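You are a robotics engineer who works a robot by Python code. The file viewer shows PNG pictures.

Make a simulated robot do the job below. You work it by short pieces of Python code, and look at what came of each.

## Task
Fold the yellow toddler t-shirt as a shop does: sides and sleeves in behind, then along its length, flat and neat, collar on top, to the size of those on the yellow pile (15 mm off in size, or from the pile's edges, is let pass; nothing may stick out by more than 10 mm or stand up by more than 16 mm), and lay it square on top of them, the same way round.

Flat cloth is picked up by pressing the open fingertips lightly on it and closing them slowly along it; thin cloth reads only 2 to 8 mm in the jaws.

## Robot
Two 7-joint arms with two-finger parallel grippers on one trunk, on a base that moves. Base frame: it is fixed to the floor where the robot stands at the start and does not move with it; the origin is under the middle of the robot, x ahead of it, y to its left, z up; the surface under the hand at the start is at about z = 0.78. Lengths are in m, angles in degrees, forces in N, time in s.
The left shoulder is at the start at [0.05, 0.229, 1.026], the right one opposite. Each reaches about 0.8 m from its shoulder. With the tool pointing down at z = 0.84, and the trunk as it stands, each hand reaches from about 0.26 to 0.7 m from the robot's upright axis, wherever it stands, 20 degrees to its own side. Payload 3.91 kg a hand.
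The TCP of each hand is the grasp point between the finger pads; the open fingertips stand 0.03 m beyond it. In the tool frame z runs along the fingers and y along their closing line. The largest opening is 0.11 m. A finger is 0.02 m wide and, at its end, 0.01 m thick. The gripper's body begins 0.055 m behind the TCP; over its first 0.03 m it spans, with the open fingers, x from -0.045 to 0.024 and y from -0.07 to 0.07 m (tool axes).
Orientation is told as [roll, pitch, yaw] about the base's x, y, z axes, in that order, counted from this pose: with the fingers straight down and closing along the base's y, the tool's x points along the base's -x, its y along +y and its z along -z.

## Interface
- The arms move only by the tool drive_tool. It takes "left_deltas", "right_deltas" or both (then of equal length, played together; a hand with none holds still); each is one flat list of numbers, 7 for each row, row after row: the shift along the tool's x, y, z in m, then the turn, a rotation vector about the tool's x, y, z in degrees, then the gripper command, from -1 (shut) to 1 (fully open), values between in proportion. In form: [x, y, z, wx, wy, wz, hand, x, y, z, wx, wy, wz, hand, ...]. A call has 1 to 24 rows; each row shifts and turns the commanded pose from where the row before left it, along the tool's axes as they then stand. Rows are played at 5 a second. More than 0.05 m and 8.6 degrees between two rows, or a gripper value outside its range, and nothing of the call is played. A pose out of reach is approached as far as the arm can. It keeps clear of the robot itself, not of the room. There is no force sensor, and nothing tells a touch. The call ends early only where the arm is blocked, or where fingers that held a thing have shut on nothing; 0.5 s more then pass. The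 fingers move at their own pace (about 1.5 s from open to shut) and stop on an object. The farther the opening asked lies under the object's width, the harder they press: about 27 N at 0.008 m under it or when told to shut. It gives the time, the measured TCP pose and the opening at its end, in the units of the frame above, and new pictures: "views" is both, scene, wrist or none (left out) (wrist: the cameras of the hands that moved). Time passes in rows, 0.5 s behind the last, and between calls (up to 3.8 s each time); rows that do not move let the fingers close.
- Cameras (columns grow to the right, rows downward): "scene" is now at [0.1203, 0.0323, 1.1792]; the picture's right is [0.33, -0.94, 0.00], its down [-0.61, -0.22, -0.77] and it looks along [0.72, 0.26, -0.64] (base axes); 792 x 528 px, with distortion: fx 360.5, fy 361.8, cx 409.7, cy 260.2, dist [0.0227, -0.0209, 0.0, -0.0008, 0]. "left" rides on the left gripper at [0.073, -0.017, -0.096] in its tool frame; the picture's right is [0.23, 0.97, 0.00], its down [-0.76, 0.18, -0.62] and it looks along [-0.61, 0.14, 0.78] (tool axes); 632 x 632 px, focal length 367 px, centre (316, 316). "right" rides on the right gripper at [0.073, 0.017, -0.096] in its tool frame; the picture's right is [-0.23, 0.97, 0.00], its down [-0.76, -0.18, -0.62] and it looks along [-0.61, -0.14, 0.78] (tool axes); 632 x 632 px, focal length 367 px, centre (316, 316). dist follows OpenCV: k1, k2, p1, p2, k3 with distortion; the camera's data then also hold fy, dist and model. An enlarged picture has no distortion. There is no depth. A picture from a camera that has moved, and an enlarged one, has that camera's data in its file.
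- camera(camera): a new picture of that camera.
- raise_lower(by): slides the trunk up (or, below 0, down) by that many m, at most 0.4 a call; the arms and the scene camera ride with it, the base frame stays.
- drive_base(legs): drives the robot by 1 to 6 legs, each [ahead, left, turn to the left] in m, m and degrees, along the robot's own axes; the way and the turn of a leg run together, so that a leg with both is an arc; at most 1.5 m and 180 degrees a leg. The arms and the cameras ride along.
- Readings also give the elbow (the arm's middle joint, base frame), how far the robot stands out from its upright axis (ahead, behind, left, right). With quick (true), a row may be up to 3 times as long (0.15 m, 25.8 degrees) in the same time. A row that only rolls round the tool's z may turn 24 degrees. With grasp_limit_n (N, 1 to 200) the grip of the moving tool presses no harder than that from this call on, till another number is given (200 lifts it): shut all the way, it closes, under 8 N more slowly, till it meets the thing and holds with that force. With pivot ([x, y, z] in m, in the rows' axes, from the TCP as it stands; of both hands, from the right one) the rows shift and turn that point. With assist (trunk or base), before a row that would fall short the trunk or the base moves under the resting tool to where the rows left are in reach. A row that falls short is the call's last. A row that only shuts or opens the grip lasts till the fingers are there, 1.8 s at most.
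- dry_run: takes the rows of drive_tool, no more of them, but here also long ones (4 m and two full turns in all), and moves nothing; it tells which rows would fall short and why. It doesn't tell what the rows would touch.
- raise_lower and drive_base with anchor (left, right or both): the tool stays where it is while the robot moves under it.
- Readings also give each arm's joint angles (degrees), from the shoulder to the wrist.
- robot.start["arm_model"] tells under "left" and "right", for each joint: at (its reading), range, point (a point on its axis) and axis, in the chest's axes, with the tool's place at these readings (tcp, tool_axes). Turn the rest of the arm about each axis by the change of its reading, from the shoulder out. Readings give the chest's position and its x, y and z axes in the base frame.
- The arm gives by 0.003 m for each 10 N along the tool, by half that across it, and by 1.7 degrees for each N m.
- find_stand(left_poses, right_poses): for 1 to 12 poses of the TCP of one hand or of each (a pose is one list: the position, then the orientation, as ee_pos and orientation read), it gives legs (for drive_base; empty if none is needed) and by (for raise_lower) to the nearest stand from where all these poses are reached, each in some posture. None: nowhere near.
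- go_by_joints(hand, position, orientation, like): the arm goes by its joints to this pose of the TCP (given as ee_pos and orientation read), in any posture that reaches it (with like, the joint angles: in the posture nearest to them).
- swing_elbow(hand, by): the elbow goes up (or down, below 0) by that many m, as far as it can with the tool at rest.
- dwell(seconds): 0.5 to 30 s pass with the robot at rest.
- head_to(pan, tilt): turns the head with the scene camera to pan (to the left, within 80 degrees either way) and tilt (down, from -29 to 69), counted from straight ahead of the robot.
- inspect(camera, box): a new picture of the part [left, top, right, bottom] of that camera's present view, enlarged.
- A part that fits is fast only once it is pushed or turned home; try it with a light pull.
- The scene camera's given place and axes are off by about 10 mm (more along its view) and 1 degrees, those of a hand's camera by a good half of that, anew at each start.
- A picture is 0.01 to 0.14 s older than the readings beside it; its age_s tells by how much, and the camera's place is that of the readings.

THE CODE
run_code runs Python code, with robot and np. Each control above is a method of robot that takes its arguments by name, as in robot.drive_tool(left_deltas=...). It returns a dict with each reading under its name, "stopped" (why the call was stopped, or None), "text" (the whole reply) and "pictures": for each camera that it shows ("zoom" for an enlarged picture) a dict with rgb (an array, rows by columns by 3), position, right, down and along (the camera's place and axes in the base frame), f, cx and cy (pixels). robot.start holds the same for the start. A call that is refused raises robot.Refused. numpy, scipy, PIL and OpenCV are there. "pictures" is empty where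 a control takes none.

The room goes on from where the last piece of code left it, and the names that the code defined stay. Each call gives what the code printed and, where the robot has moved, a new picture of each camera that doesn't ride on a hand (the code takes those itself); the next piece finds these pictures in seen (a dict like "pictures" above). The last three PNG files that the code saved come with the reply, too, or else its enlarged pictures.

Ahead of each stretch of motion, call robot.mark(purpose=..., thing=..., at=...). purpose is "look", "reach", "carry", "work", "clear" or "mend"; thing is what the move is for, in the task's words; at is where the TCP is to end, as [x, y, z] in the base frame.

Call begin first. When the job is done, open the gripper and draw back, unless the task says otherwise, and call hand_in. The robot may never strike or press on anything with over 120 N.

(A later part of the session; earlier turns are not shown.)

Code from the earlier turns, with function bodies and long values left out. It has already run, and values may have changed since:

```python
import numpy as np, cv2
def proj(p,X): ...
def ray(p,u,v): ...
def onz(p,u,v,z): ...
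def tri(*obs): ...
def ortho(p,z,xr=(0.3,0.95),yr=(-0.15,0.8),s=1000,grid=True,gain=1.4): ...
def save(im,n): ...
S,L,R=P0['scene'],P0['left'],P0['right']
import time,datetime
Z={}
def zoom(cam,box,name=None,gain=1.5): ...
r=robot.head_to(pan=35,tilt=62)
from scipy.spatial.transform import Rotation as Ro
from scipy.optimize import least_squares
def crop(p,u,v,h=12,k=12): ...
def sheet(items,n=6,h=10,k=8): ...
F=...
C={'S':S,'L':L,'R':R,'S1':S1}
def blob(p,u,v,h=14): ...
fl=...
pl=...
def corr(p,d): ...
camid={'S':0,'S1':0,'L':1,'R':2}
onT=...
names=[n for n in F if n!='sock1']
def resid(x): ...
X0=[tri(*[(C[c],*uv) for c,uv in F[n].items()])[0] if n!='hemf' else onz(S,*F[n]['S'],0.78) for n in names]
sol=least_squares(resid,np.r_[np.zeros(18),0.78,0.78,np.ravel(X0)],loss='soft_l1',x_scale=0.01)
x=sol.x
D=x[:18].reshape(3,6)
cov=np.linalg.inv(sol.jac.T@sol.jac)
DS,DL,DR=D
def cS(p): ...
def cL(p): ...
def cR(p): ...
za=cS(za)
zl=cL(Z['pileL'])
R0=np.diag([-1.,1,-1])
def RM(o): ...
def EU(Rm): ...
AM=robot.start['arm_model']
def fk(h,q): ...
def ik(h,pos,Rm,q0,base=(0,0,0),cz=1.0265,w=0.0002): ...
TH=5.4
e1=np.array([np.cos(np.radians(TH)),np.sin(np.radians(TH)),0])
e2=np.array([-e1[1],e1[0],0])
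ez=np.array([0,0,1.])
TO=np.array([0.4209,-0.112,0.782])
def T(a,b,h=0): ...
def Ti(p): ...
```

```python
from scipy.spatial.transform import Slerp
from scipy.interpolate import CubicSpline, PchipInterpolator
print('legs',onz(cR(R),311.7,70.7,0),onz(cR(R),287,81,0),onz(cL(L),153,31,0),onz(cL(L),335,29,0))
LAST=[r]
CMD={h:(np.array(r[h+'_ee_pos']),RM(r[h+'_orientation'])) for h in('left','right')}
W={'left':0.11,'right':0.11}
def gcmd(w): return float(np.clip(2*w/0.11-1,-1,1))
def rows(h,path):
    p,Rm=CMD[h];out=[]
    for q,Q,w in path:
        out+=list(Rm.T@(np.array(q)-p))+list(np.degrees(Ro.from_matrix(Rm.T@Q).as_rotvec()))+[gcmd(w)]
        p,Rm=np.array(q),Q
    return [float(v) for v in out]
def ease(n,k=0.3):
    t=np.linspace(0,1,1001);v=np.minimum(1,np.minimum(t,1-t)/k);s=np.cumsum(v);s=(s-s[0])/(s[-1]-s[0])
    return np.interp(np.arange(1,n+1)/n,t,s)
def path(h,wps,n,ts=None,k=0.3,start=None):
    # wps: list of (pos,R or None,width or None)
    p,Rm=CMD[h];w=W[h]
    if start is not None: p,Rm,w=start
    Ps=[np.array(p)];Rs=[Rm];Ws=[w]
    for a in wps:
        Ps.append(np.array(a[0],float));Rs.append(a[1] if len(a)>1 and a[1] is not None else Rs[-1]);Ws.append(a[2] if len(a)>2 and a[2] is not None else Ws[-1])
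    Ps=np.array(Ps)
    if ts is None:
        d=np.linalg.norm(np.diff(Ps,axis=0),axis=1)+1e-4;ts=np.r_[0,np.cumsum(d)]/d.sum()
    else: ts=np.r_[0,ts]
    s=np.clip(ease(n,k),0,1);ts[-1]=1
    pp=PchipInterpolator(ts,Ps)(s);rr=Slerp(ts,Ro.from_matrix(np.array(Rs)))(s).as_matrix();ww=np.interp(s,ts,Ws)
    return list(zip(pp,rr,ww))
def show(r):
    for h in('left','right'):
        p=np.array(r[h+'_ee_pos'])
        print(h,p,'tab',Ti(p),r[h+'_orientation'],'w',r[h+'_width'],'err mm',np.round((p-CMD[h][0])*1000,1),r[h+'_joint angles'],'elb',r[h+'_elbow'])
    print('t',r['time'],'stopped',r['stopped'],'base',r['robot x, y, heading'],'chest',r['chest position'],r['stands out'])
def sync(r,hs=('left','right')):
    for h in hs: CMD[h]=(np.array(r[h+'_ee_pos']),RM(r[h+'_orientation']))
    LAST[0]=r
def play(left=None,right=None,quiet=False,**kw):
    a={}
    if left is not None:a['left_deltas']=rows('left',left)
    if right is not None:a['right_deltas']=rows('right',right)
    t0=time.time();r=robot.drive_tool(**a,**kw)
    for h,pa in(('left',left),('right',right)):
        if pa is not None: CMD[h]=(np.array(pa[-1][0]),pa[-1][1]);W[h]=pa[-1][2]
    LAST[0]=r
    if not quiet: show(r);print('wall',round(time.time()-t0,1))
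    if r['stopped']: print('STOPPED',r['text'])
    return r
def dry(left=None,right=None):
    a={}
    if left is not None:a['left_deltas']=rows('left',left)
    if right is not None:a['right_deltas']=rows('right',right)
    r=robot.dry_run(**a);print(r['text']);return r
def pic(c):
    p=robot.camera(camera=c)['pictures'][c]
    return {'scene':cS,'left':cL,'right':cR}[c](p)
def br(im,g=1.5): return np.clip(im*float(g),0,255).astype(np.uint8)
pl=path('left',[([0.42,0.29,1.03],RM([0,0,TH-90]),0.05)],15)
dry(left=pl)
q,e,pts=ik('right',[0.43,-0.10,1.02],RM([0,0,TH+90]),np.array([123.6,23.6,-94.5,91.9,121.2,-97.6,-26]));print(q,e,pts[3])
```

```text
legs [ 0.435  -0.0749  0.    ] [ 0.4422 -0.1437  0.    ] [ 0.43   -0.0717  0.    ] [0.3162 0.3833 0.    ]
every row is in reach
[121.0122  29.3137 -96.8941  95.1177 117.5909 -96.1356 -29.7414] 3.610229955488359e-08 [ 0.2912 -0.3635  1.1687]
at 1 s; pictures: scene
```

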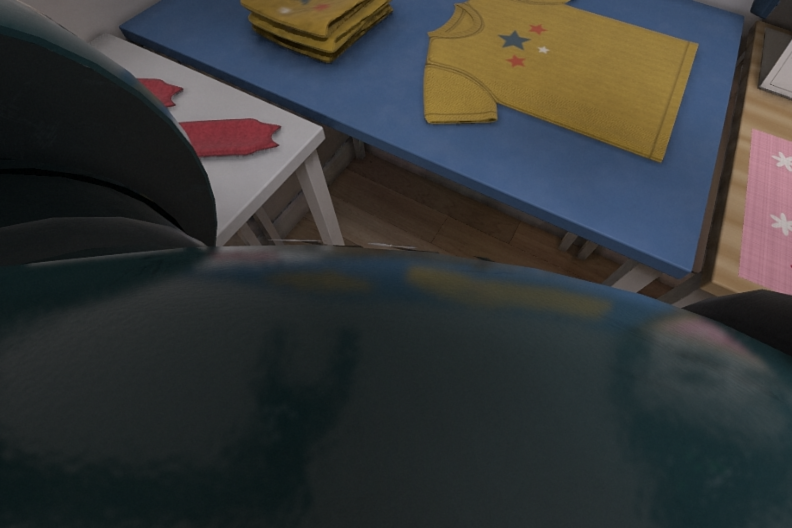

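```python
robot.mark(purpose='reach',thing='yellow t-shirt, at its shoulder',at=[0.42,0.29,1.03])
r=play(left=pl)
L1=pic('left');save(br(L1['rgb']),'a.png')
```

```text
left [0.42   0.2896 1.0301] tab [0.0369 0.3999 0.2481] [0.0, 0.0, -84.8] w 0.0493 err mm [ 0.  -0.4  0.1] [-31.6, 129.8, 47.9, 100.2, 124.2, -92.0, -47.7] elb [0.171, 0.4571, 1.198]
right [ 0.4152 -0.063   1.0489] tab [-0.0011  0.0493  0.2669] [0.4, -0.1, 0.0] w 0.1099 err mm [0. 0. 0.] [123.6, 23.6, -94.5, 91.9, -58.8, 97.6, -110.7] elb [0.294, -0.3349, 1.1868]
t 4.7 stopped None base [-0.001, -0.0005, 0.1] chest [0.0001, 0.0001, 1.0265] [0.48, 0.3, 0.53, 0.39]
wall 2.1
at 5 s; pictures: scene, a.png
```

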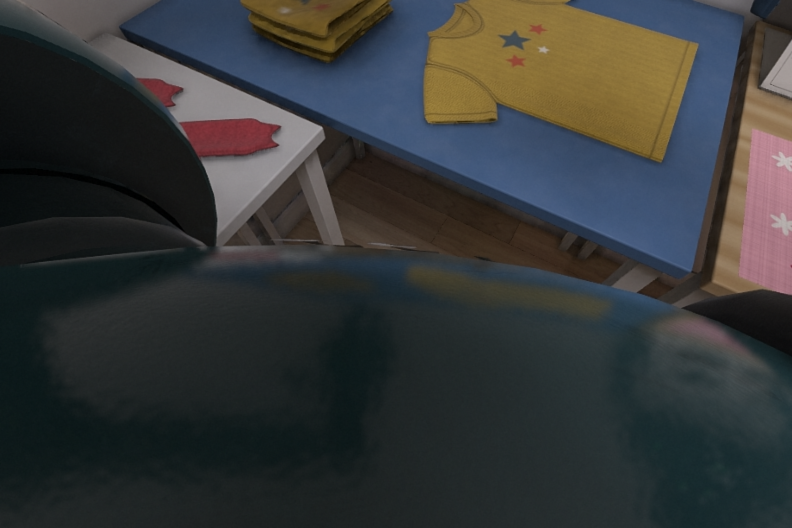

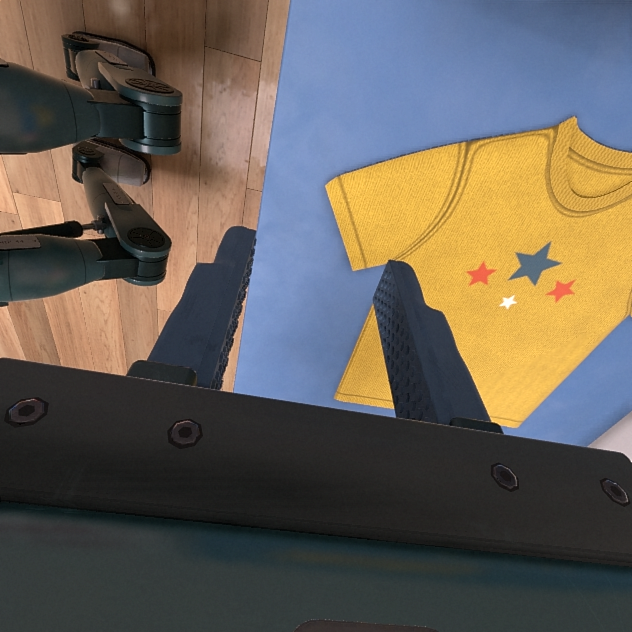

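```python
for n,uv in [('ltoe',(155,62)),('lheel',(63,45)),('rtoe',(151,168)),('rheel',(72,160))]: print(n,onz(L1,*uv,0.02))
for z in (0.25,0.3,0.35,0.4,0.45):
    print(z,'lk',onz(L1,182,96,z),onz(L1,180,153,z),'rk',onz(L1,171,240,z),onz(L1,165,283,z))
for n,uv in [('blue',(535,264)),('redn',(481,273)),('white',(508,302)),('redf',(561,290))]:
    print(n,onz(L1,*blob(L1,*uv,h=28),0.7866))
z=zoom('left',[0,0,316,316],'a.png',2.0)
print(robot.find_stand(left_poses=[[0.76,0.36,0.812,0,0,-84.6]],right_poses=[[0.79,0.0,0.812,0,0,95.4]])['text'])
```

```text
ltoe [0.0359 0.154  0.02  ]
lheel [-0.1791  0.1173  0.02  ]
rtoe [ 0.04   -0.1152  0.02  ]
rheel [-0.1785 -0.1657  0.02  ]
0.25 lk [0.1675 0.1544 0.25  ] [0.1748 0.0388 0.25  ] rk [ 0.1739 -0.1906  0.25  ] [ 0.1692 -0.3356  0.25  ]
0.3 lk [0.1806 0.1661 0.3   ] [0.1874 0.0571 0.3   ] rk [ 0.1867 -0.1592  0.3   ] [ 0.1822 -0.296   0.3   ]
0.35 lk [0.1937 0.1778 0.35  ] [0.2001 0.0753 0.35  ] rk [ 0.1994 -0.1279  0.35  ] [ 0.1952 -0.2564  0.35  ]
0.4 lk [0.2067 0.1895 0.4   ] [0.2127 0.0936 0.4   ] rk [ 0.2121 -0.0966  0.4   ] [ 0.2081 -0.2168  0.4   ]
0.45 lk [0.2198 0.2012 0.45  ] [0.2254 0.1119 0.45  ] rk [ 0.2248 -0.0653  0.45  ] [ 0.2211 -0.1772  0.45  ]
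blue [0.6803 0.2419 0.7866]
redn [0.6337 0.2128 0.7866]
white [0.6852 0.1911 0.7866]
redf [0.7314 0.2245 0.7866]
legs: None
by: None
at 5 s; pictures: scene, a.png
```

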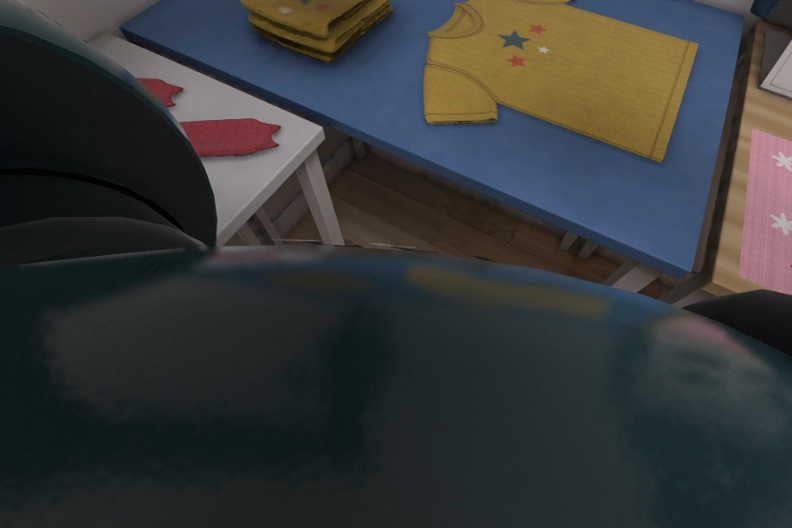

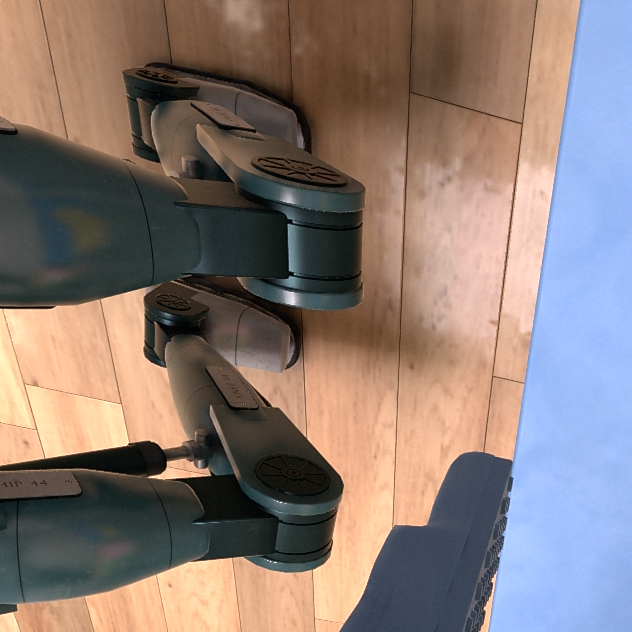

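```python
def pose(p,o): return [float(v) for v in list(p)+list(o)]
for a in (0.21,0.26,0.30,0.33,0.35,0.375):
    r=robot.find_stand(left_poses=[pose(T(a,0.42,0.03),[0,0,-84.6])],right_poses=[pose(T(a,0.08,0.03),[0,0,95.4])]);print(a,r['text'].replace('\n',' '))
for lp,rp in [((0.10,0.69,0.09),(0.10,0.57,0.09)),((0.25,0.69,0.25),(0.25,0.57,0.25))]:
  for pitch in (0,-45):
    Rl=Ro.from_rotvec(e2*np.radians(pitch)).as_matrix()@RM([0,0,TH-90]);Rr=Ro.from_rotvec(e2*np.radians(pitch)).as_matrix()@RM([0,0,TH+90])
    r=robot.find_stand(left_poses=[pose(T(*lp),EU(Rl))],right_poses=[pose(T(*rp),EU(Rr))]);print(lp,pitch,r['text'].replace('\n',' '))
```

```text
0.21 legs: [[0.15, 0.075, 0.0]] by: 0.0
0.26 legs: [[0.15, 0.075, 0.0]] by: 0.0
0.3 legs: [[0.15, 0.075, 0.0]] by: 0.0
0.33 legs: [[0.15, 0.075, 0.0]] by: 0.0
0.35 legs: None by: None
0.375 legs: None by: None
(0.1, 0.69, 0.09) 0 legs: None by: None
(0.1, 0.69, 0.09) -45 legs: [[0.15, 0.075, 0.0], [0.0, 0.0, 60.0]] by: 0.0
(0.25, 0.69, 0.25) 0 legs: None by: None
(0.25, 0.69, 0.25) -45 legs: None by: None
at 5 s; pictures: scene
```

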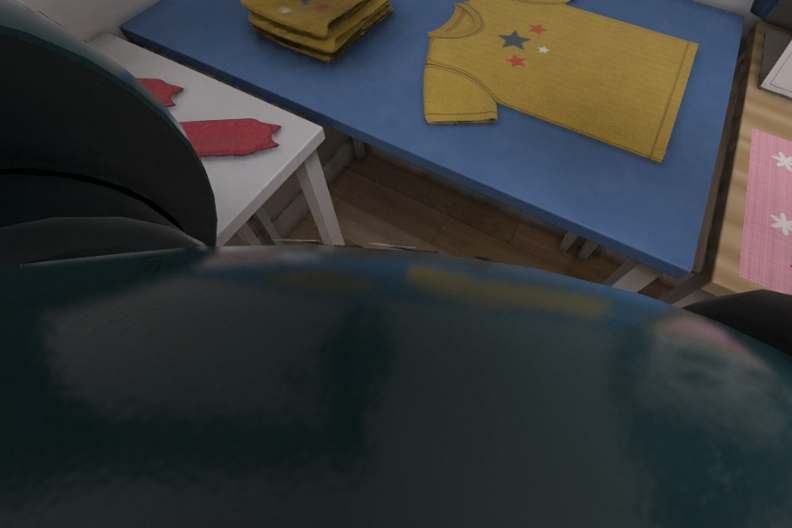

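```python
def RT(yaw,tilt=0,side=0):
    # yaw relative to table; tilt>0: fingers point away from robot (+a); side>0: fingers point to +b
    return Ro.from_rotvec(-e2*np.radians(tilt)).as_matrix()@Ro.from_rotvec(e1*np.radians(side)).as_matrix()@RM([0,0,TH+yaw])
print(RT(0,30)[:,2],RT(0,0,30)[:,2])
bs=(0.1727,0.0905,5.4)
ql=np.array(LAST[0]['left_joint angles']);qr=np.array([121.0,29.3,-96.9,95.1,117.6,-96.1,-29.7])
for a,h,t in [(0.377,0.03,0),(0.40,0.03,0),(0.42,0.03,0),(0.39,0.2,20),(0.42,0.35,35),(0.25,0.2,35),(0.11,0.03,30)]:
    ql,el,pl_=ik('left',T(a,0.42,h),RT(-90,t),ql,bs);qr,er,pr_=ik('right',T(a,0.08,h),RT(90,t),qr,bs)
    print(a,h,t,ql.round(),round(el,4),Ti(pl_[3]),qr.round(),round(er,4),Ti(pr_[3]))
```

```text
[ 0.4978  0.0471 -0.866 ] [-0.0471  0.4978 -0.866 ]
0.377 0.03 0 [-64. 145.  47.  85. 115. -54. -53.] 0.0703 [0.0637 0.6199 0.3472] [  96.   17. -108.   54.  104.  -80.  -55.] 0.0 [ 0.1236 -0.0746  0.2676]
0.4 0.03 0 [-64. 145.  46.  83. 115. -52. -55.] 0.0847 [0.0637 0.6199 0.3471] [  94.   11. -107.   42.  105.  -82.  -61.] 0.0 [ 0.1295 -0.0456  0.2581]
0.42 0.03 0 [-64. 145.  46.  82. 116. -51. -56.] 0.0976 [0.0637 0.62   0.347 ] [  91.    4. -107.   25.  106.  -84.  -70.] 0.0 [ 0.1326 -0.0047  0.2451]
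0.39 0.2 20 [-64. 145.  72.  78.  98. -73. -48.] 0.0204 [0.0627 0.6162 0.3551] [ 112.   24. -103.   68.   97.  -79.  -46.] 0.0 [ 0.0936 -0.11    0.3515]
0.42 0.35 35 [-62. 145.  90.  73.  85. -77. -52.] 0.0352 [0.0569 0.6155 0.368 ] [ 123.   18. -100.   54.   95.  -80.  -53.] 0.0 [ 0.0772 -0.0797  0.4044]
0.25 0.2 35 [-64. 127.  82. 120.  78. -80. -21.] 0.0 [0.0067 0.688  0.3318] [ 121.   43. -104.  118.   80.  -77.  -13.] 0.0 [ 0.0309 -0.1995  0.3654]
0.11 0.03 30 [-64. 130.  50. 142.  57. -68.   9.] 0.0277 [0.0162 0.6827 0.3249] [ 100.   42. -112.  142.   55.  -82.   16.] 0.0162 [ 0.0624 -0.1979  0.2778]
at 5 s; pictures: none, as the robot has not moved
```

```python
robot.mark(purpose='reach',thing='yellow t-shirt',at=[0.57,0.42,1.13])
r=robot.raise_lower(by=0.10);sync(r);show(r)
r=robot.drive_base(legs=[[0.177,0.083,5.3]]);sync(r);show(r);print(r['text'][:300])
r=robot.head_to(pan=3,tilt=52);sync(r)
S2=cS(r['pictures']['scene'])
```

```text
left [0.4203 0.2898 1.1297] tab [0.0372 0.4001 0.3477] [-0.1, -0.1, -84.7] w 0.0493 err mm [0. 0. 0.] [-32.1, 129.6, 48.6, 100.1, 123.9, -92.4, -47.4] elb [0.1722, 0.4581, 1.2962]
right [ 0.4153 -0.063   1.1475] tab [-0.001   0.0493  0.3655] [0.3, -0.1, -0.1] w 0.1099 err mm [0. 0. 0.] [123.6, 23.6, -94.7, 92.0, -58.8, 97.4, -110.7] elb [0.294, -0.3351, 1.2872]
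t 6.5 stopped None base [-0.001, -0.0005, 0.1] chest [0.0001, 0.0, 1.1262] [0.48, 0.3, 0.53, 0.39]
left [0.5618 0.4178 1.1299] tab [0.1901 0.5142 0.3479] [-0.1, -0.1, -79.5] w 0.0493 err mm [0. 0. 0.] [-32.1, 129.6, 48.6, 100.1, 123.9, -92.4, -47.4] elb [0.299, 0.563, 1.296]
right [0.5889 0.0664 1.1481] tab [0.184  0.1618 0.3661] [0.3, -0.1, 5.2] w 0.1099 err mm [0. 0. 0.] [123.7, 23.5, -94.6, 91.9, -58.8, 97.5, -110.7] elb [0.493, -0.2159, 1.287]
t 8.4 stopped None base [0.1707, 0.0924, 5.5] chest [0.17, 0.0909, 1.1261] [0.48, 0.3, 0.53, 0.39]
time: 8.4
left_ee_pos: [0.5618, 0.4178, 1.1299]
left_orientation: [-0.1, -0.1, -79.5]
left_width: 0.0493
left_joint angles: [-32.1, 129.6, 48.6, 100.1, 123.9, -92.4, -47.4]
left_elbow: [0.299, 0.563, 1.296]
right_ee_pos: [0.5889, 0.0664, 1.1481]
right_orientation: [0.3, -0.1, 5.2]
right_width: 0.109
at 10 s; pictures: scene
```

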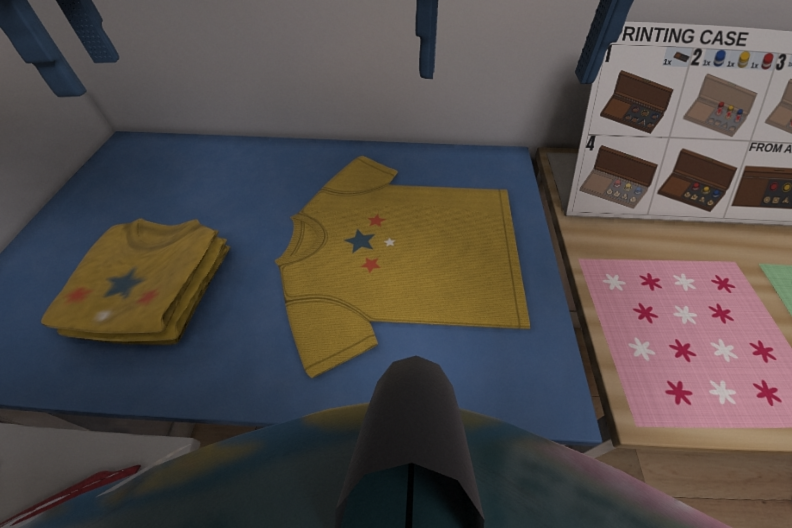

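```python
def ort(p,h=0.004,ar=(0,0.58),brg=(0,0.52),s=1600,gain=1.6,step=0.05):
    As=np.arange(ar[1],ar[0],-1/s);Bs=np.arange(brg[1],brg[0],-1/s)
    Bm,Am=np.meshgrid(Bs,As)
    Wd=TO+Am[...,None]*e1+Bm[...,None]*e2+h*ez
    uv=proj(p,Wd).astype(np.float32)
    im=cv2.remap(p['rgb'],uv[...,0],uv[...,1],cv2.INTER_CUBIC)
    im[((Wd-p['position'])@p['along'])<0.01]=0
    im=br(im,gain);ov=im.copy()
    for a in np.arange(np.ceil(ar[0]/step-1e-6)*step,ar[1],step):
        r_=int(round((ar[1]-a)*s));cv2.line(ov,(0,r_),(im.shape[1],r_),(255,255,255),1)
        for i_ in(im,ov):cv2.putText(i_,'%.2f'%a,(2,r_-2),0,0.4,(255,255,255),1)
    for b in np.arange(np.ceil(brg[0]/step-1e-6)*step,brg[1],step):
        c=int(round((brg[1]-b)*s));cv2.line(ov,(c,0),(c,im.shape[0]),(255,255,255),1)
        for i_ in(im,ov):cv2.putText(i_,'%.2f'%b,(c+2,12),0,0.4,(255,255,255),1)
    return cv2.addWeighted(im,0.7,ov,0.3,0)
for n,uv in [('blue',(360,241)),('redn',(370,265)),('white',(389,242.5)),('redf',(376,220))]:
    b=blob(S2,*uv,h=18);print(n,Ti(onz(S2,*b,0.7866)),Ti(tri((S2,*b),(cS(S),*F[n]['S']),(cL(L),*F[n]['L']))[0]))
save(ort(S2),'a.png')
print(S2['position'],Ti(S2['position']))
```

```text
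blue [0.294  0.3294 0.0046] [0.2933 0.3295 0.0046]
redn [0.2448 0.3055 0.0046] [0.2437 0.3054 0.0049]
white [0.2942 0.2791 0.0046] [0.2937 0.2792 0.0044]
redf [0.344  0.3075 0.0046] [0.3432 0.3077 0.0047]
[0.2898 0.1027 1.2508] [-0.1103  0.2261  0.4688]
at 10 s; pictures: a.png
```

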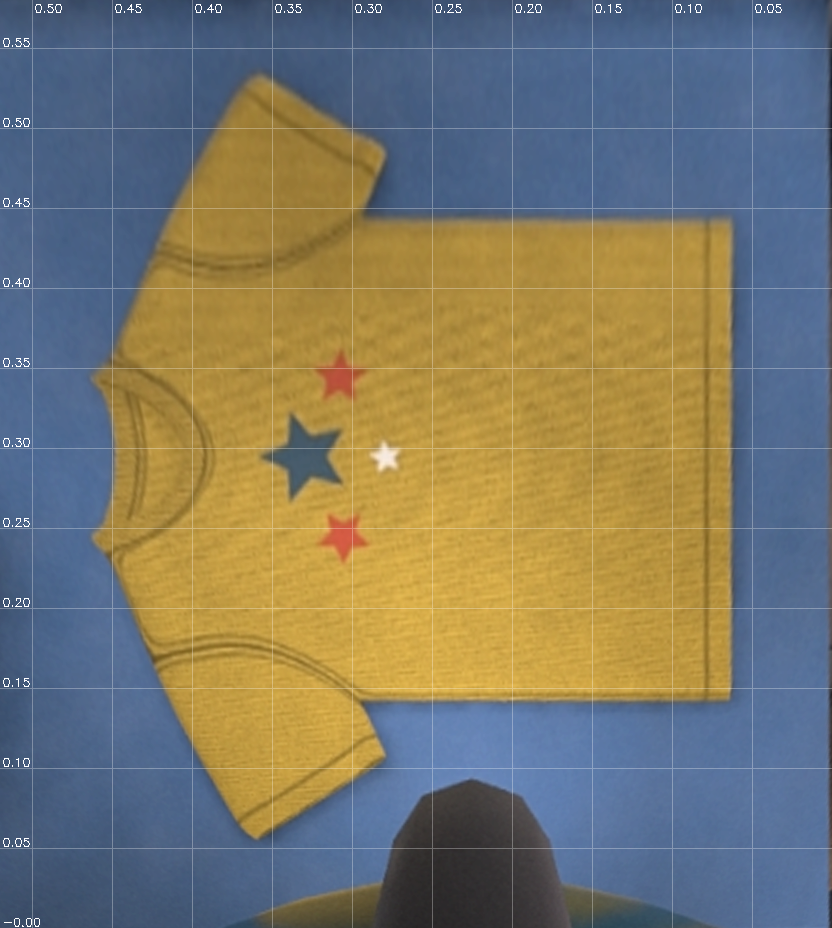

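```python
bs=(0.170,0.091,5.5);CZ=1.126
ql,el,pl_=ik('left',T(0.37,0.423,0.12),RT(-90),np.array([80,20,-90,55,100,-85,-60.]),bs,CZ);print(ql,el,Ti(pl_[3]))
qr,er,pr_=ik('right',T(0.37,0.078,0.12),RT(90),np.array([80,20,-90,55,100,-85,-60.]),bs,CZ);print(qr,er,Ti(pr_[3]))
robot.mark(purpose='reach',thing='yellow t-shirt, at its shoulder',at=list(map(float,T(0.37,0.423,0.12))))
try:
    r=robot.go_by_joints(hand='left',position=list(map(float,T(0.37,0.423,0.12))),orientation=[0,0,TH-90],like=list(map(float,ql)));sync(r);show(r)
except robot.Refused as e: print('refused',e)
```

```text
[ 88.1825  25.0189 -93.6196  57.9218  90.9308 -85.4184 -57.1812] 7.213410782211462e-08 [0.1079 0.5684 0.3337]
[ 88.2641  19.2002 -93.8462  56.0654  91.0992 -85.4189 -53.0211] 6.804623745424893e-08 [ 0.119  -0.0858  0.3336]
left [0.75   0.3439 0.9027] tab [0.3705 0.4229 0.1207] [-0.1, 0.1, -84.4] w 0.0493 err mm [0. 0. 0.] [86.5, 25.4, -89.6, 58.1, 87.8, -87.6, -56.9] elb [0.4752, 0.464, 1.107]
right [0.5891 0.0665 1.1485] tab [0.1843 0.1619 0.3665] [0.3, -0.1, 5.2] w 0.1099 err mm [0. 0. 0.] [123.8, 23.5, -94.5, 91.7, -58.6, 97.7, -110.8] elb [0.4929, -0.2151, 1.2859]
t 14.6 stopped None base [0.1711, 0.0926, 5.5] chest [0.1699, 0.0909, 1.1245] [0.66, 0.3, 0.4, 0.39]
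at 15 s; pictures: scene
```

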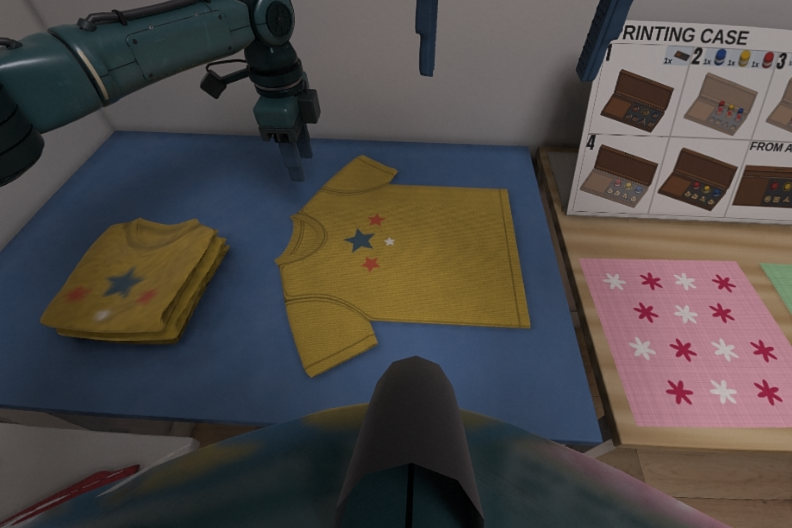

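```python
robot.mark(purpose='reach',thing='yellow t-shirt, at its hem',at=list(map(float,T(0.37,0.078,0.12))))
try:
    r=robot.go_by_joints(hand='right',position=list(map(float,T(0.37,0.078,0.12))),orientation=[0,0,TH+90],like=list(map(float,qr)));sync(r);show(r)
except robot.Refused as e: print('refused',e)
L2=pic('left');R2=pic('right');S3=pic('scene')
save(br(np.hstack([L2['rgb'],R2['rgb']]),1.2),'a.png')
zS3=cS(zoom('scene',[180,0,600,280],'b.png',2))
```

```text
refused it found no way there; nothing moved
at 15 s; pictures: scene, a.png, b.png
```

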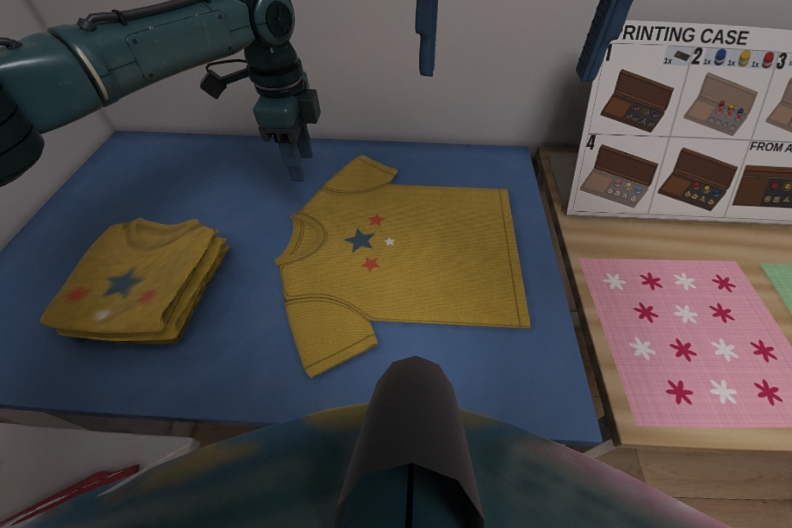

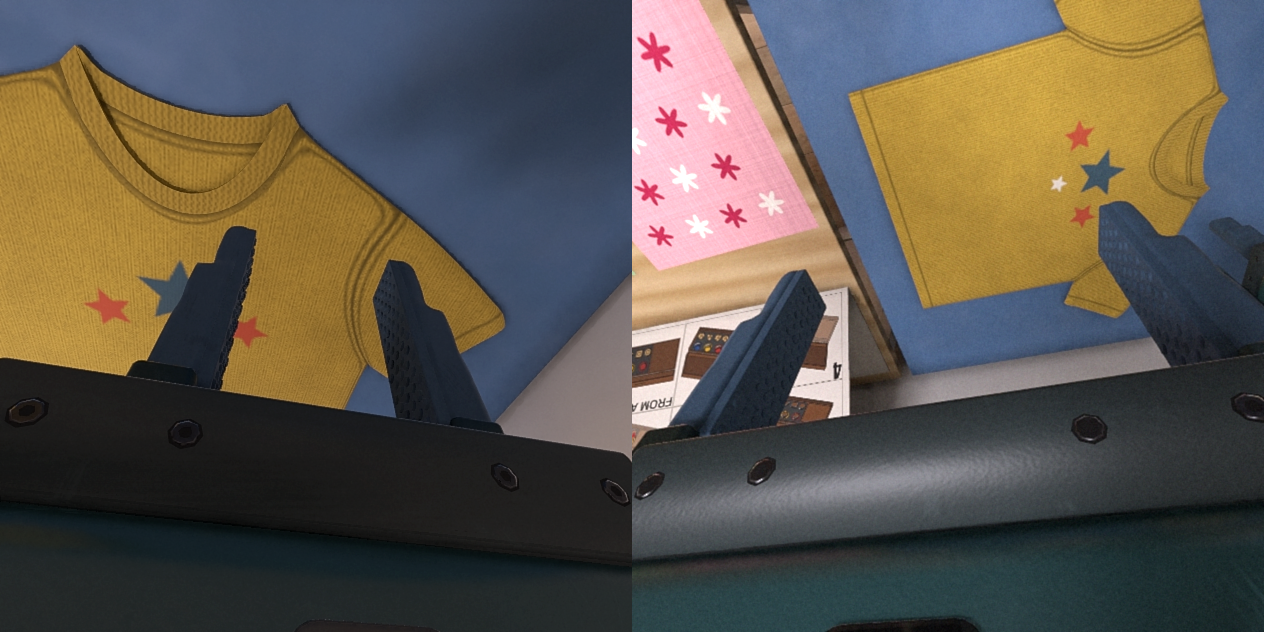

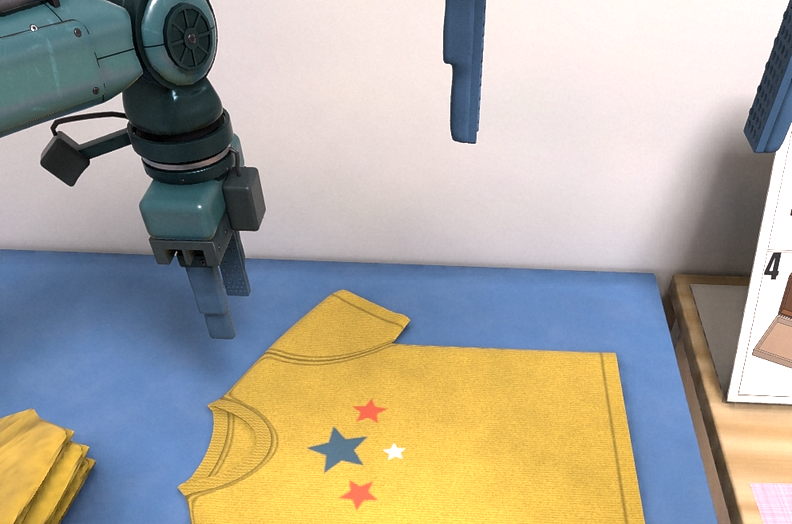

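```python
def fkw(h,q,r=None):
    r=r or LAST[0];B=np.array(r['chest axes']).T;o=np.array(r['chest position'])
    p,Rm,pts=fk(h,q);return B@p+o,B@Rm,pts@B.T+o
q0=np.array(LAST[0]['right_joint angles'])
qm=np.array([92,38,-85,92,20,-12,-80.])
for A_,B_ in((q0,qm),(qm,qr)):
    pa,pb=fkw('right',A_)[0],fkw('right',B_)[0]
    for t in np.linspace(0,1,6):
        p,Rm,pts=fkw('right',A_+(B_-A_)*t);d=pb-pa
        print(round(t,1),Ti(p),Rm[:,2],'dev',round(np.linalg.norm(np.cross(p-pa,d))/np.linalg.norm(d),3),'wrist',Ti(pts[5]))
```

```text
0.0 [0.1837 0.1616 0.3663] [ 0.0003  0.0069 -1.    ] dev 0.0 wrist [0.1835 0.1604 0.5563]
0.2 [0.1719 0.2331 0.366 ] [-0.2298  0.4737 -0.8502] dev 0.072 wrist [0.2069 0.1395 0.5276]
0.4 [0.1884 0.2797 0.4041] [-0.2842  0.8287 -0.4822] dev 0.123 wrist [0.2273 0.1179 0.4958]
0.6 [0.2459 0.285  0.4444] [-0.0853  0.9924 -0.0888] dev 0.137 wrist [0.2443 0.0958 0.4613]
0.8 [0.3298 0.2471 0.4477] [0.2945 0.9478 0.1223] dev 0.097 wrist [0.2572 0.0731 0.4245]
1.0 [0.4056 0.1785 0.3938] [0.6686 0.7425 0.0405] dev 0.0 wrist [0.2658 0.05   0.3861]
0.0 [0.4056 0.1785 0.3938] [0.6686 0.7425 0.0405] dev 0.0 wrist [0.2658 0.05   0.3861]
0.2 [0.4562 0.1436 0.3356] [ 0.8197  0.542  -0.1851] dev 0.06 wrist [0.2915 0.0558 0.3708]
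0.4 [0.4748 0.1106 0.2653] [ 0.8148  0.3384 -0.4707] dev 0.088 wrist [0.3146 0.0612 0.3548]
0.6 [0.4611 0.0862 0.1978] [ 0.6494  0.1671 -0.7419] dev 0.084 wrist [0.3353 0.0662 0.3388]
0.8 [0.4221 0.0743 0.146 ] [ 0.3578  0.052  -0.9324] dev 0.05 wrist [0.3535 0.0709 0.3232]
1.0 [0.3692 0.0751 0.1185] [-0. -0. -1.] dev 0.0 wrist [0.3692 0.0751 0.3085]
at 15 s; pictures: none, as the robot has not moved
```

```python
pm,Rm_,_=fkw('right',qm)
try:
    r=robot.go_by_joints(hand='right',position=list(map(float,pm)),orientation=list(map(float,EU(Rm_))),like=list(map(float,qm)));sync(r);show(r)
    r=robot.go_by_joints(hand='right',position=list(map(float,T(0.37,0.078,0.12))),orientation=[0,0,TH+90],like=list(map(float,qr)));sync(r);show(r)
except robot.Refused as e: print('refused',e)
L2=pic('left');R2=pic('right');S3=pic('scene')
save(br(np.hstack([L2['rgb'],R2['rgb']]),1.2),'a.png')
zS3=cS(zoom('scene',[200,0,620,280],'b.png',2))
```

```text
left [0.7499 0.344  0.902 ] tab [0.3705 0.423  0.12  ] [-0.1, 0.0, -84.4] w 0.0493 err mm [0. 0. 0.] [86.2, 25.4, -89.6, 58.1, 87.8, -87.3, -56.9] elb [0.4752, 0.464, 1.107]
right [0.8086 0.1041 1.1758] tab [0.4063 0.1787 0.3938] [-94.8, 60.9, 133.6] w 0.1099 err mm [0. 0. 0.] [98.5, 38.0, -94.4, 92.0, -2.1, -11.4, -52.4] elb [0.51, -0.284, 1.162]
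t 17.8 stopped None base [0.1711, 0.0926, 5.5] chest [0.17, 0.0909, 1.126] [0.7, 0.3, 0.41, 0.46]
left [0.7498 0.3441 0.902 ] tab [0.3704 0.4231 0.12  ] [-0.1, 0.1, -84.4] w 0.0493 err mm [0. 0. 0.] [86.1, 25.4, -89.6, 58.0, 87.7, -87.2, -56.9] elb [0.4749, 0.4641, 1.108]
right [0.7822 0.0007 0.9022] tab [0.3703 0.0782 0.1202] [0.0, -0.2, 95.5] w 0.1099 err mm [0. 0. 0.] [86.5, 18.8, -90.4, 55.4, 88.3, -86.8, -53.5] elb [0.5461, -0.1859, 1.1091]
t 20.8 stopped None base [0.1711, 0.0926, 5.5] chest [0.1702, 0.0909, 1.1272] [0.67, 0.3, 0.4, 0.37]
at 21 s; pictures: scene, a.png, b.png
```

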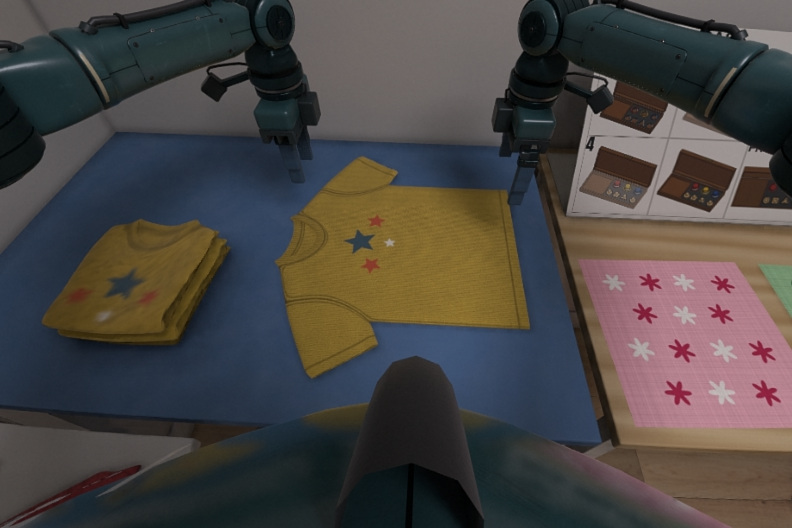

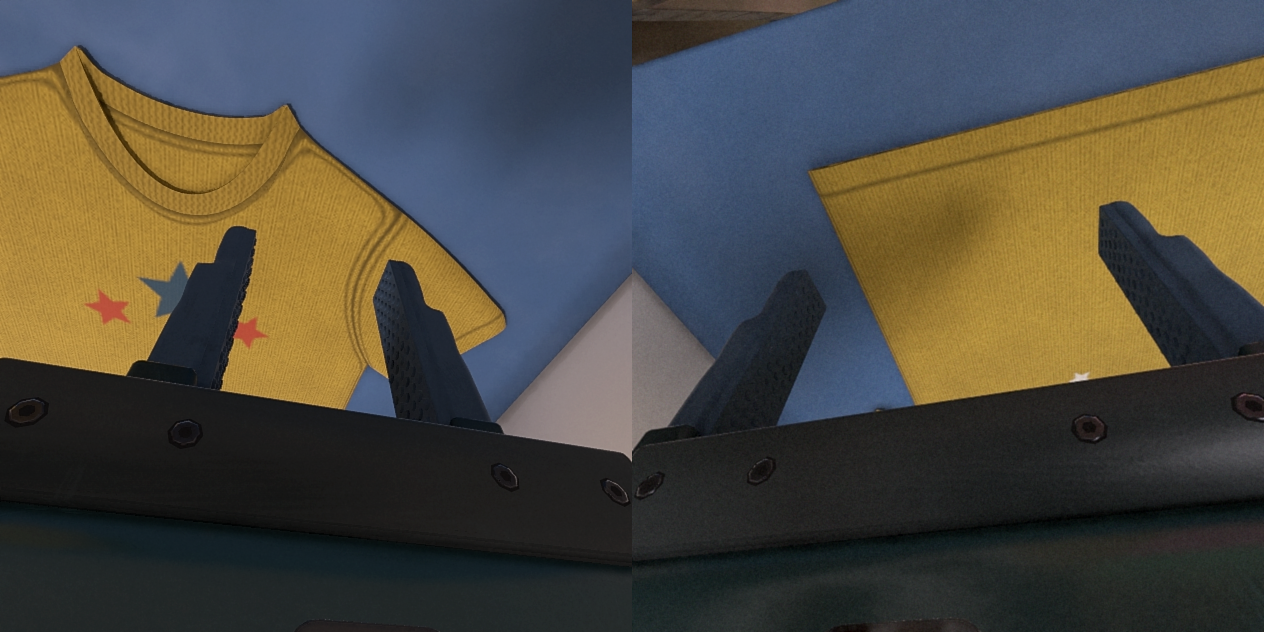

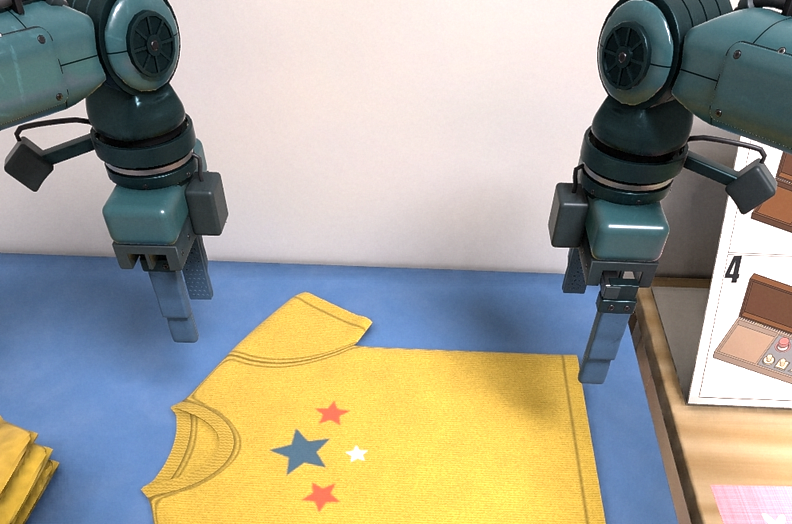

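```python
W['left']=0.05
robot.mark(purpose='reach',thing='yellow t-shirt, far side fold line',at=list(map(float,T(0.377,0.423,0.043))))
r=play(left=path('left',[(T(0.377,0.423,0.043),RT(-90),0.05)],7),right=path('right',[(T(0.377,0.078,0.08),RT(90),0.05),(T(0.377,0.078,0.043),RT(90),0.05)],7))
L3=pic('left');R3=pic('right');S4=pic('scene')
save(br(np.hstack([L3['rgb'],R3['rgb']]),1.3),'a.png')
zS4=cS(zoom('scene',[250,110,580,330],'b.png',2))
```

```text
left [0.7573 0.3445 0.8248] tab [0.3779 0.4228 0.0428] [0.1, -0.1, -84.7] w 0.0493 err mm [ 0.9 -0.1 -0.2] [78.6, 21.8, -89.8, 50.3, 84.4, -80.0, -60.9] elb [0.4792, 0.446, 1.0691]
right [0.7895 0.0009 0.8248] tab [0.3776 0.0777 0.0428] [0.0, 0.2, 95.5] w 0.0497 err mm [ 0.6 -0.2 -0.2] [79.0, 14.6, -91.0, 46.7, 84.6, -80.1, -57.5] elb [0.544, -0.164, 1.069]
t 22.6 stopped None base [0.1711, 0.0926, 5.5] chest [0.1702, 0.0909, 1.1271] [0.66, 0.3, 0.38, 0.35]
wall 1.2
at 23 s; pictures: scene, a.png, b.png
```

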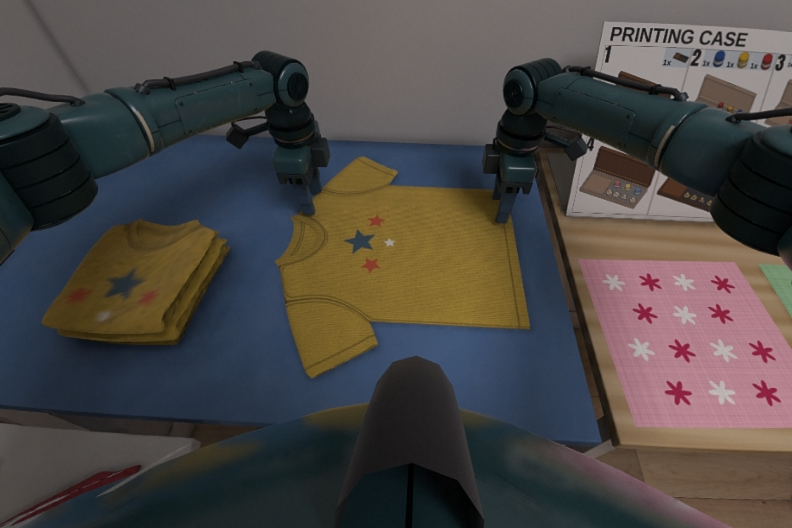

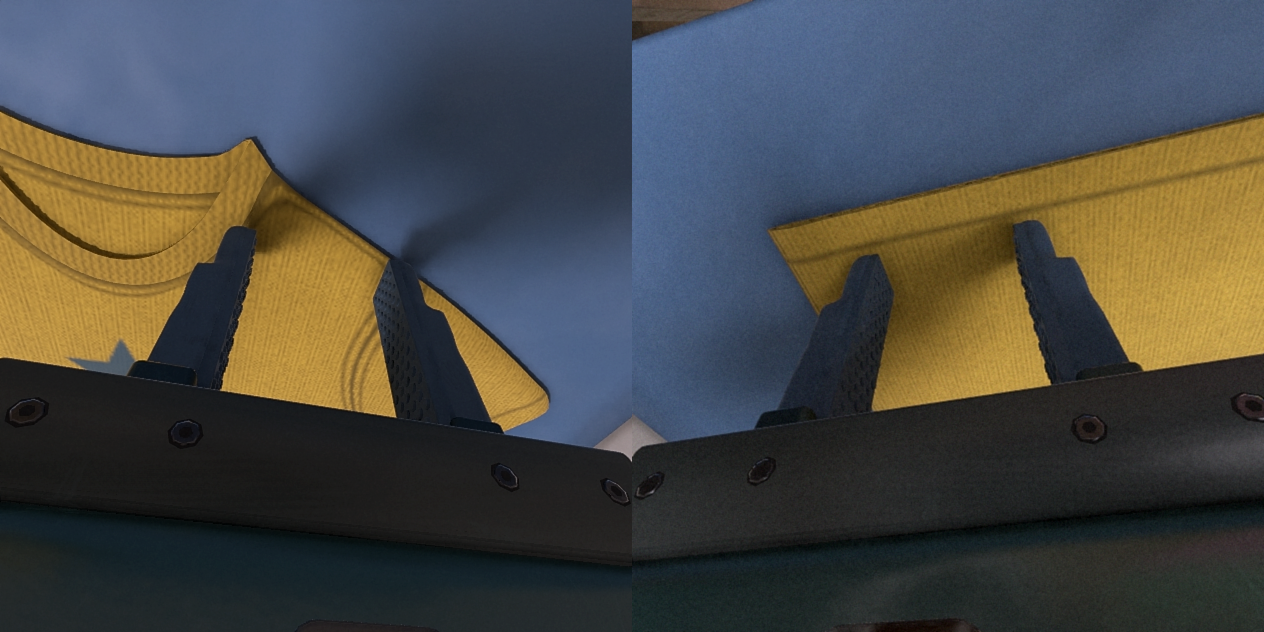

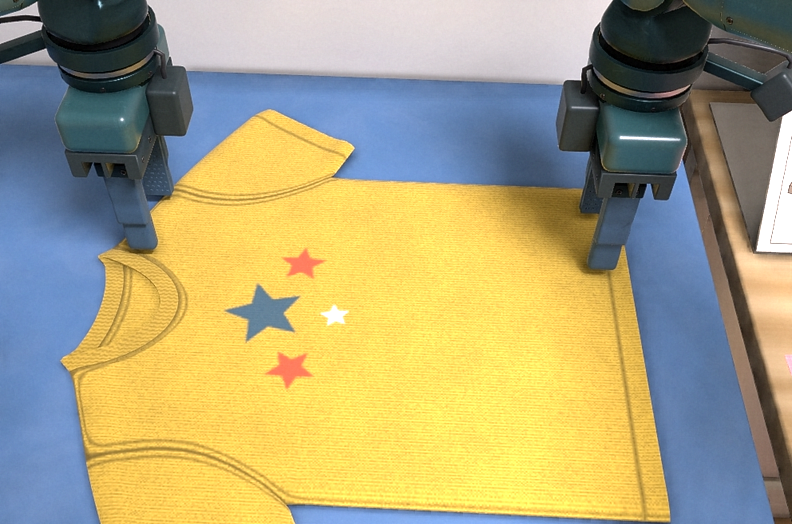

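```python
def planefit(pa,pb,pts,hs=np.arange(-0.012,0.02,0.0005),half=0.012):
    out=[]
    for a,b in pts:
        sc=[]
        for h in hs:
            A_=ortr(pa,h,(a-half,a+half),(b-half,b+half));B_=ortr(pb,h,(a-half-0.004,a+half+0.004),(b-half-0.004,b+half+0.004))
            sc.append(0)
    return out
it=[('c2',L2,287,104),('c3',L3,251,138),('s2',L2,506,323),('s3',L3,550,400),('b2',L2,138,278),('b3',L3,68,358),('h2',R2,176,171),('h3',R3,136,229),('lf',L3,391,260),('lf',L3,373,296),('lf',L3,255,230),('rf',R3,245,254),('rf',R3,261,291),('rf',R3,381,225),('rf2',R2,174,270),('rf2',R2,194,305),('rf2',R2,467,208),('rf2',R2,467,250)]
save(sheet(it),'a.png')
print('collar',Ti(tri((L2,287,104),(L3,251,138))[0]),'star',Ti(tri((L2,138,278),(L3,68,358))[0]))
print('hem',Ti(tri((R2,176,171),(R3,136,229))[0]))
print(Ti(onz(L3,251,138,0.786)),Ti(onz(L2,287,104,0.786)),Ti(onz(R2,176,171,0.786)),Ti(onz(R3,136,229,0.786)))
r=LAST[0]
for h,p in(('left',L3),('right',R3)):
    P_=np.array(r[h+'_ee_pos']);Rm=RM(r[h+'_orientation']);w=r[h+'_width']
    print(h,[proj(p,P_+Rm@[sx*0.01,sy*w/2,0.03]).round(1) for sx in(1,-1) for sy in(1,-1)])
```

```text
collar [0.3459 0.4592 0.0048] star [0.2672 0.3334 0.0075]
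hem [ 0.4447  0.0528 -0.0023]
[0.3461 0.4588 0.004 ] [0.3457 0.4592 0.004 ] [0.442  0.0515 0.004 ] [0.4409 0.0506 0.004 ]
left [array([383.7, 250. ]), array([258.4, 222.3]), array([367.5, 290.9]), array([251.7, 267.3])]
right [array([366.6, 231.1]), array([239.6, 258. ]), array([373.8, 275.9]), array([256.5, 298.6])]
at 23 s; pictures: a.png
```

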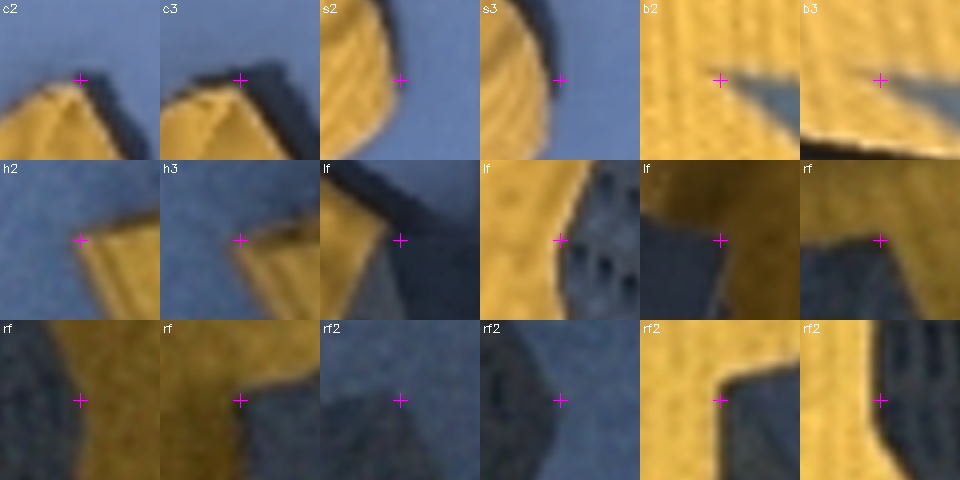

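```python
def uncorr(q,d):
    B=np.stack([q['right'],q['down'],q['along']],1);A=B@Ro.from_rotvec(d[3:]).as_matrix().T
    p=dict(q);p['position']=q['position']-A@d[:3];p['right'],p['down'],p['along']=A.T;return p
D0=D.copy()
C.update(S2=uncorr(S2,DS),L1=uncorr(L1,DL),L2=uncorr(L2,DL),L3=uncorr(L3,DL),R2=uncorr(R2,DR),R3=uncorr(R3,DR),zS4=uncorr(zS4,DS))
for n,uv in [('blue',(360,241)),('redn',(370,265)),('white',(389,242.5)),('redf',(376,220))]: F[n]['S2']=blob(S2,*uv,h=18)
for n,uv in [('blue',(535,264)),('redn',(481,273)),('white',(508,302)),('redf',(561,290))]: F[n]['L1']=blob(L1,*uv,h=28)
for n,uv in [('blue',(262,312)),('redn',(290,370)),('white',(334,315)),('redf',(302,263))]: F[n]['zS4']=blob(zS4,*uv,h=42)
F['redn']['L2']=blob(L2,106,307,h=30)
F['colf'].update(L2=(286.5,105),L3=(250.5,139.2),zS4=(98,257));F['coln'].update(L2=(76,46),L1=(575,116),zS4=(61,361))
F['hemf'].update(R2=(176,170.5),R3=(135,229),S2=(506.5,189.5));F['hemn'].update(S2=(529.5,329),zS4=(670,521.5))
F['sl1']['L1']=(325,186);F['sl2']['L1']=(353,271)
it=[(n+' '+c,C[c],*F[n][c]) for n in ['colf','coln','hemf','hemn','sl1','sl2'] for c in F[n] if c not in('S','S1','L','R')]
it+=[('tip',zS4,133,250),('tip',zS4,158,249),('tip',zS4,587,269),('tip',zS4,615,269),('L',L,468,276),('L',L,441,312),('L',L,172,211),('L',L,172,258)]
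save(sheet(it),'a.png')
```

```text
at 23 s; pictures: a.png
```

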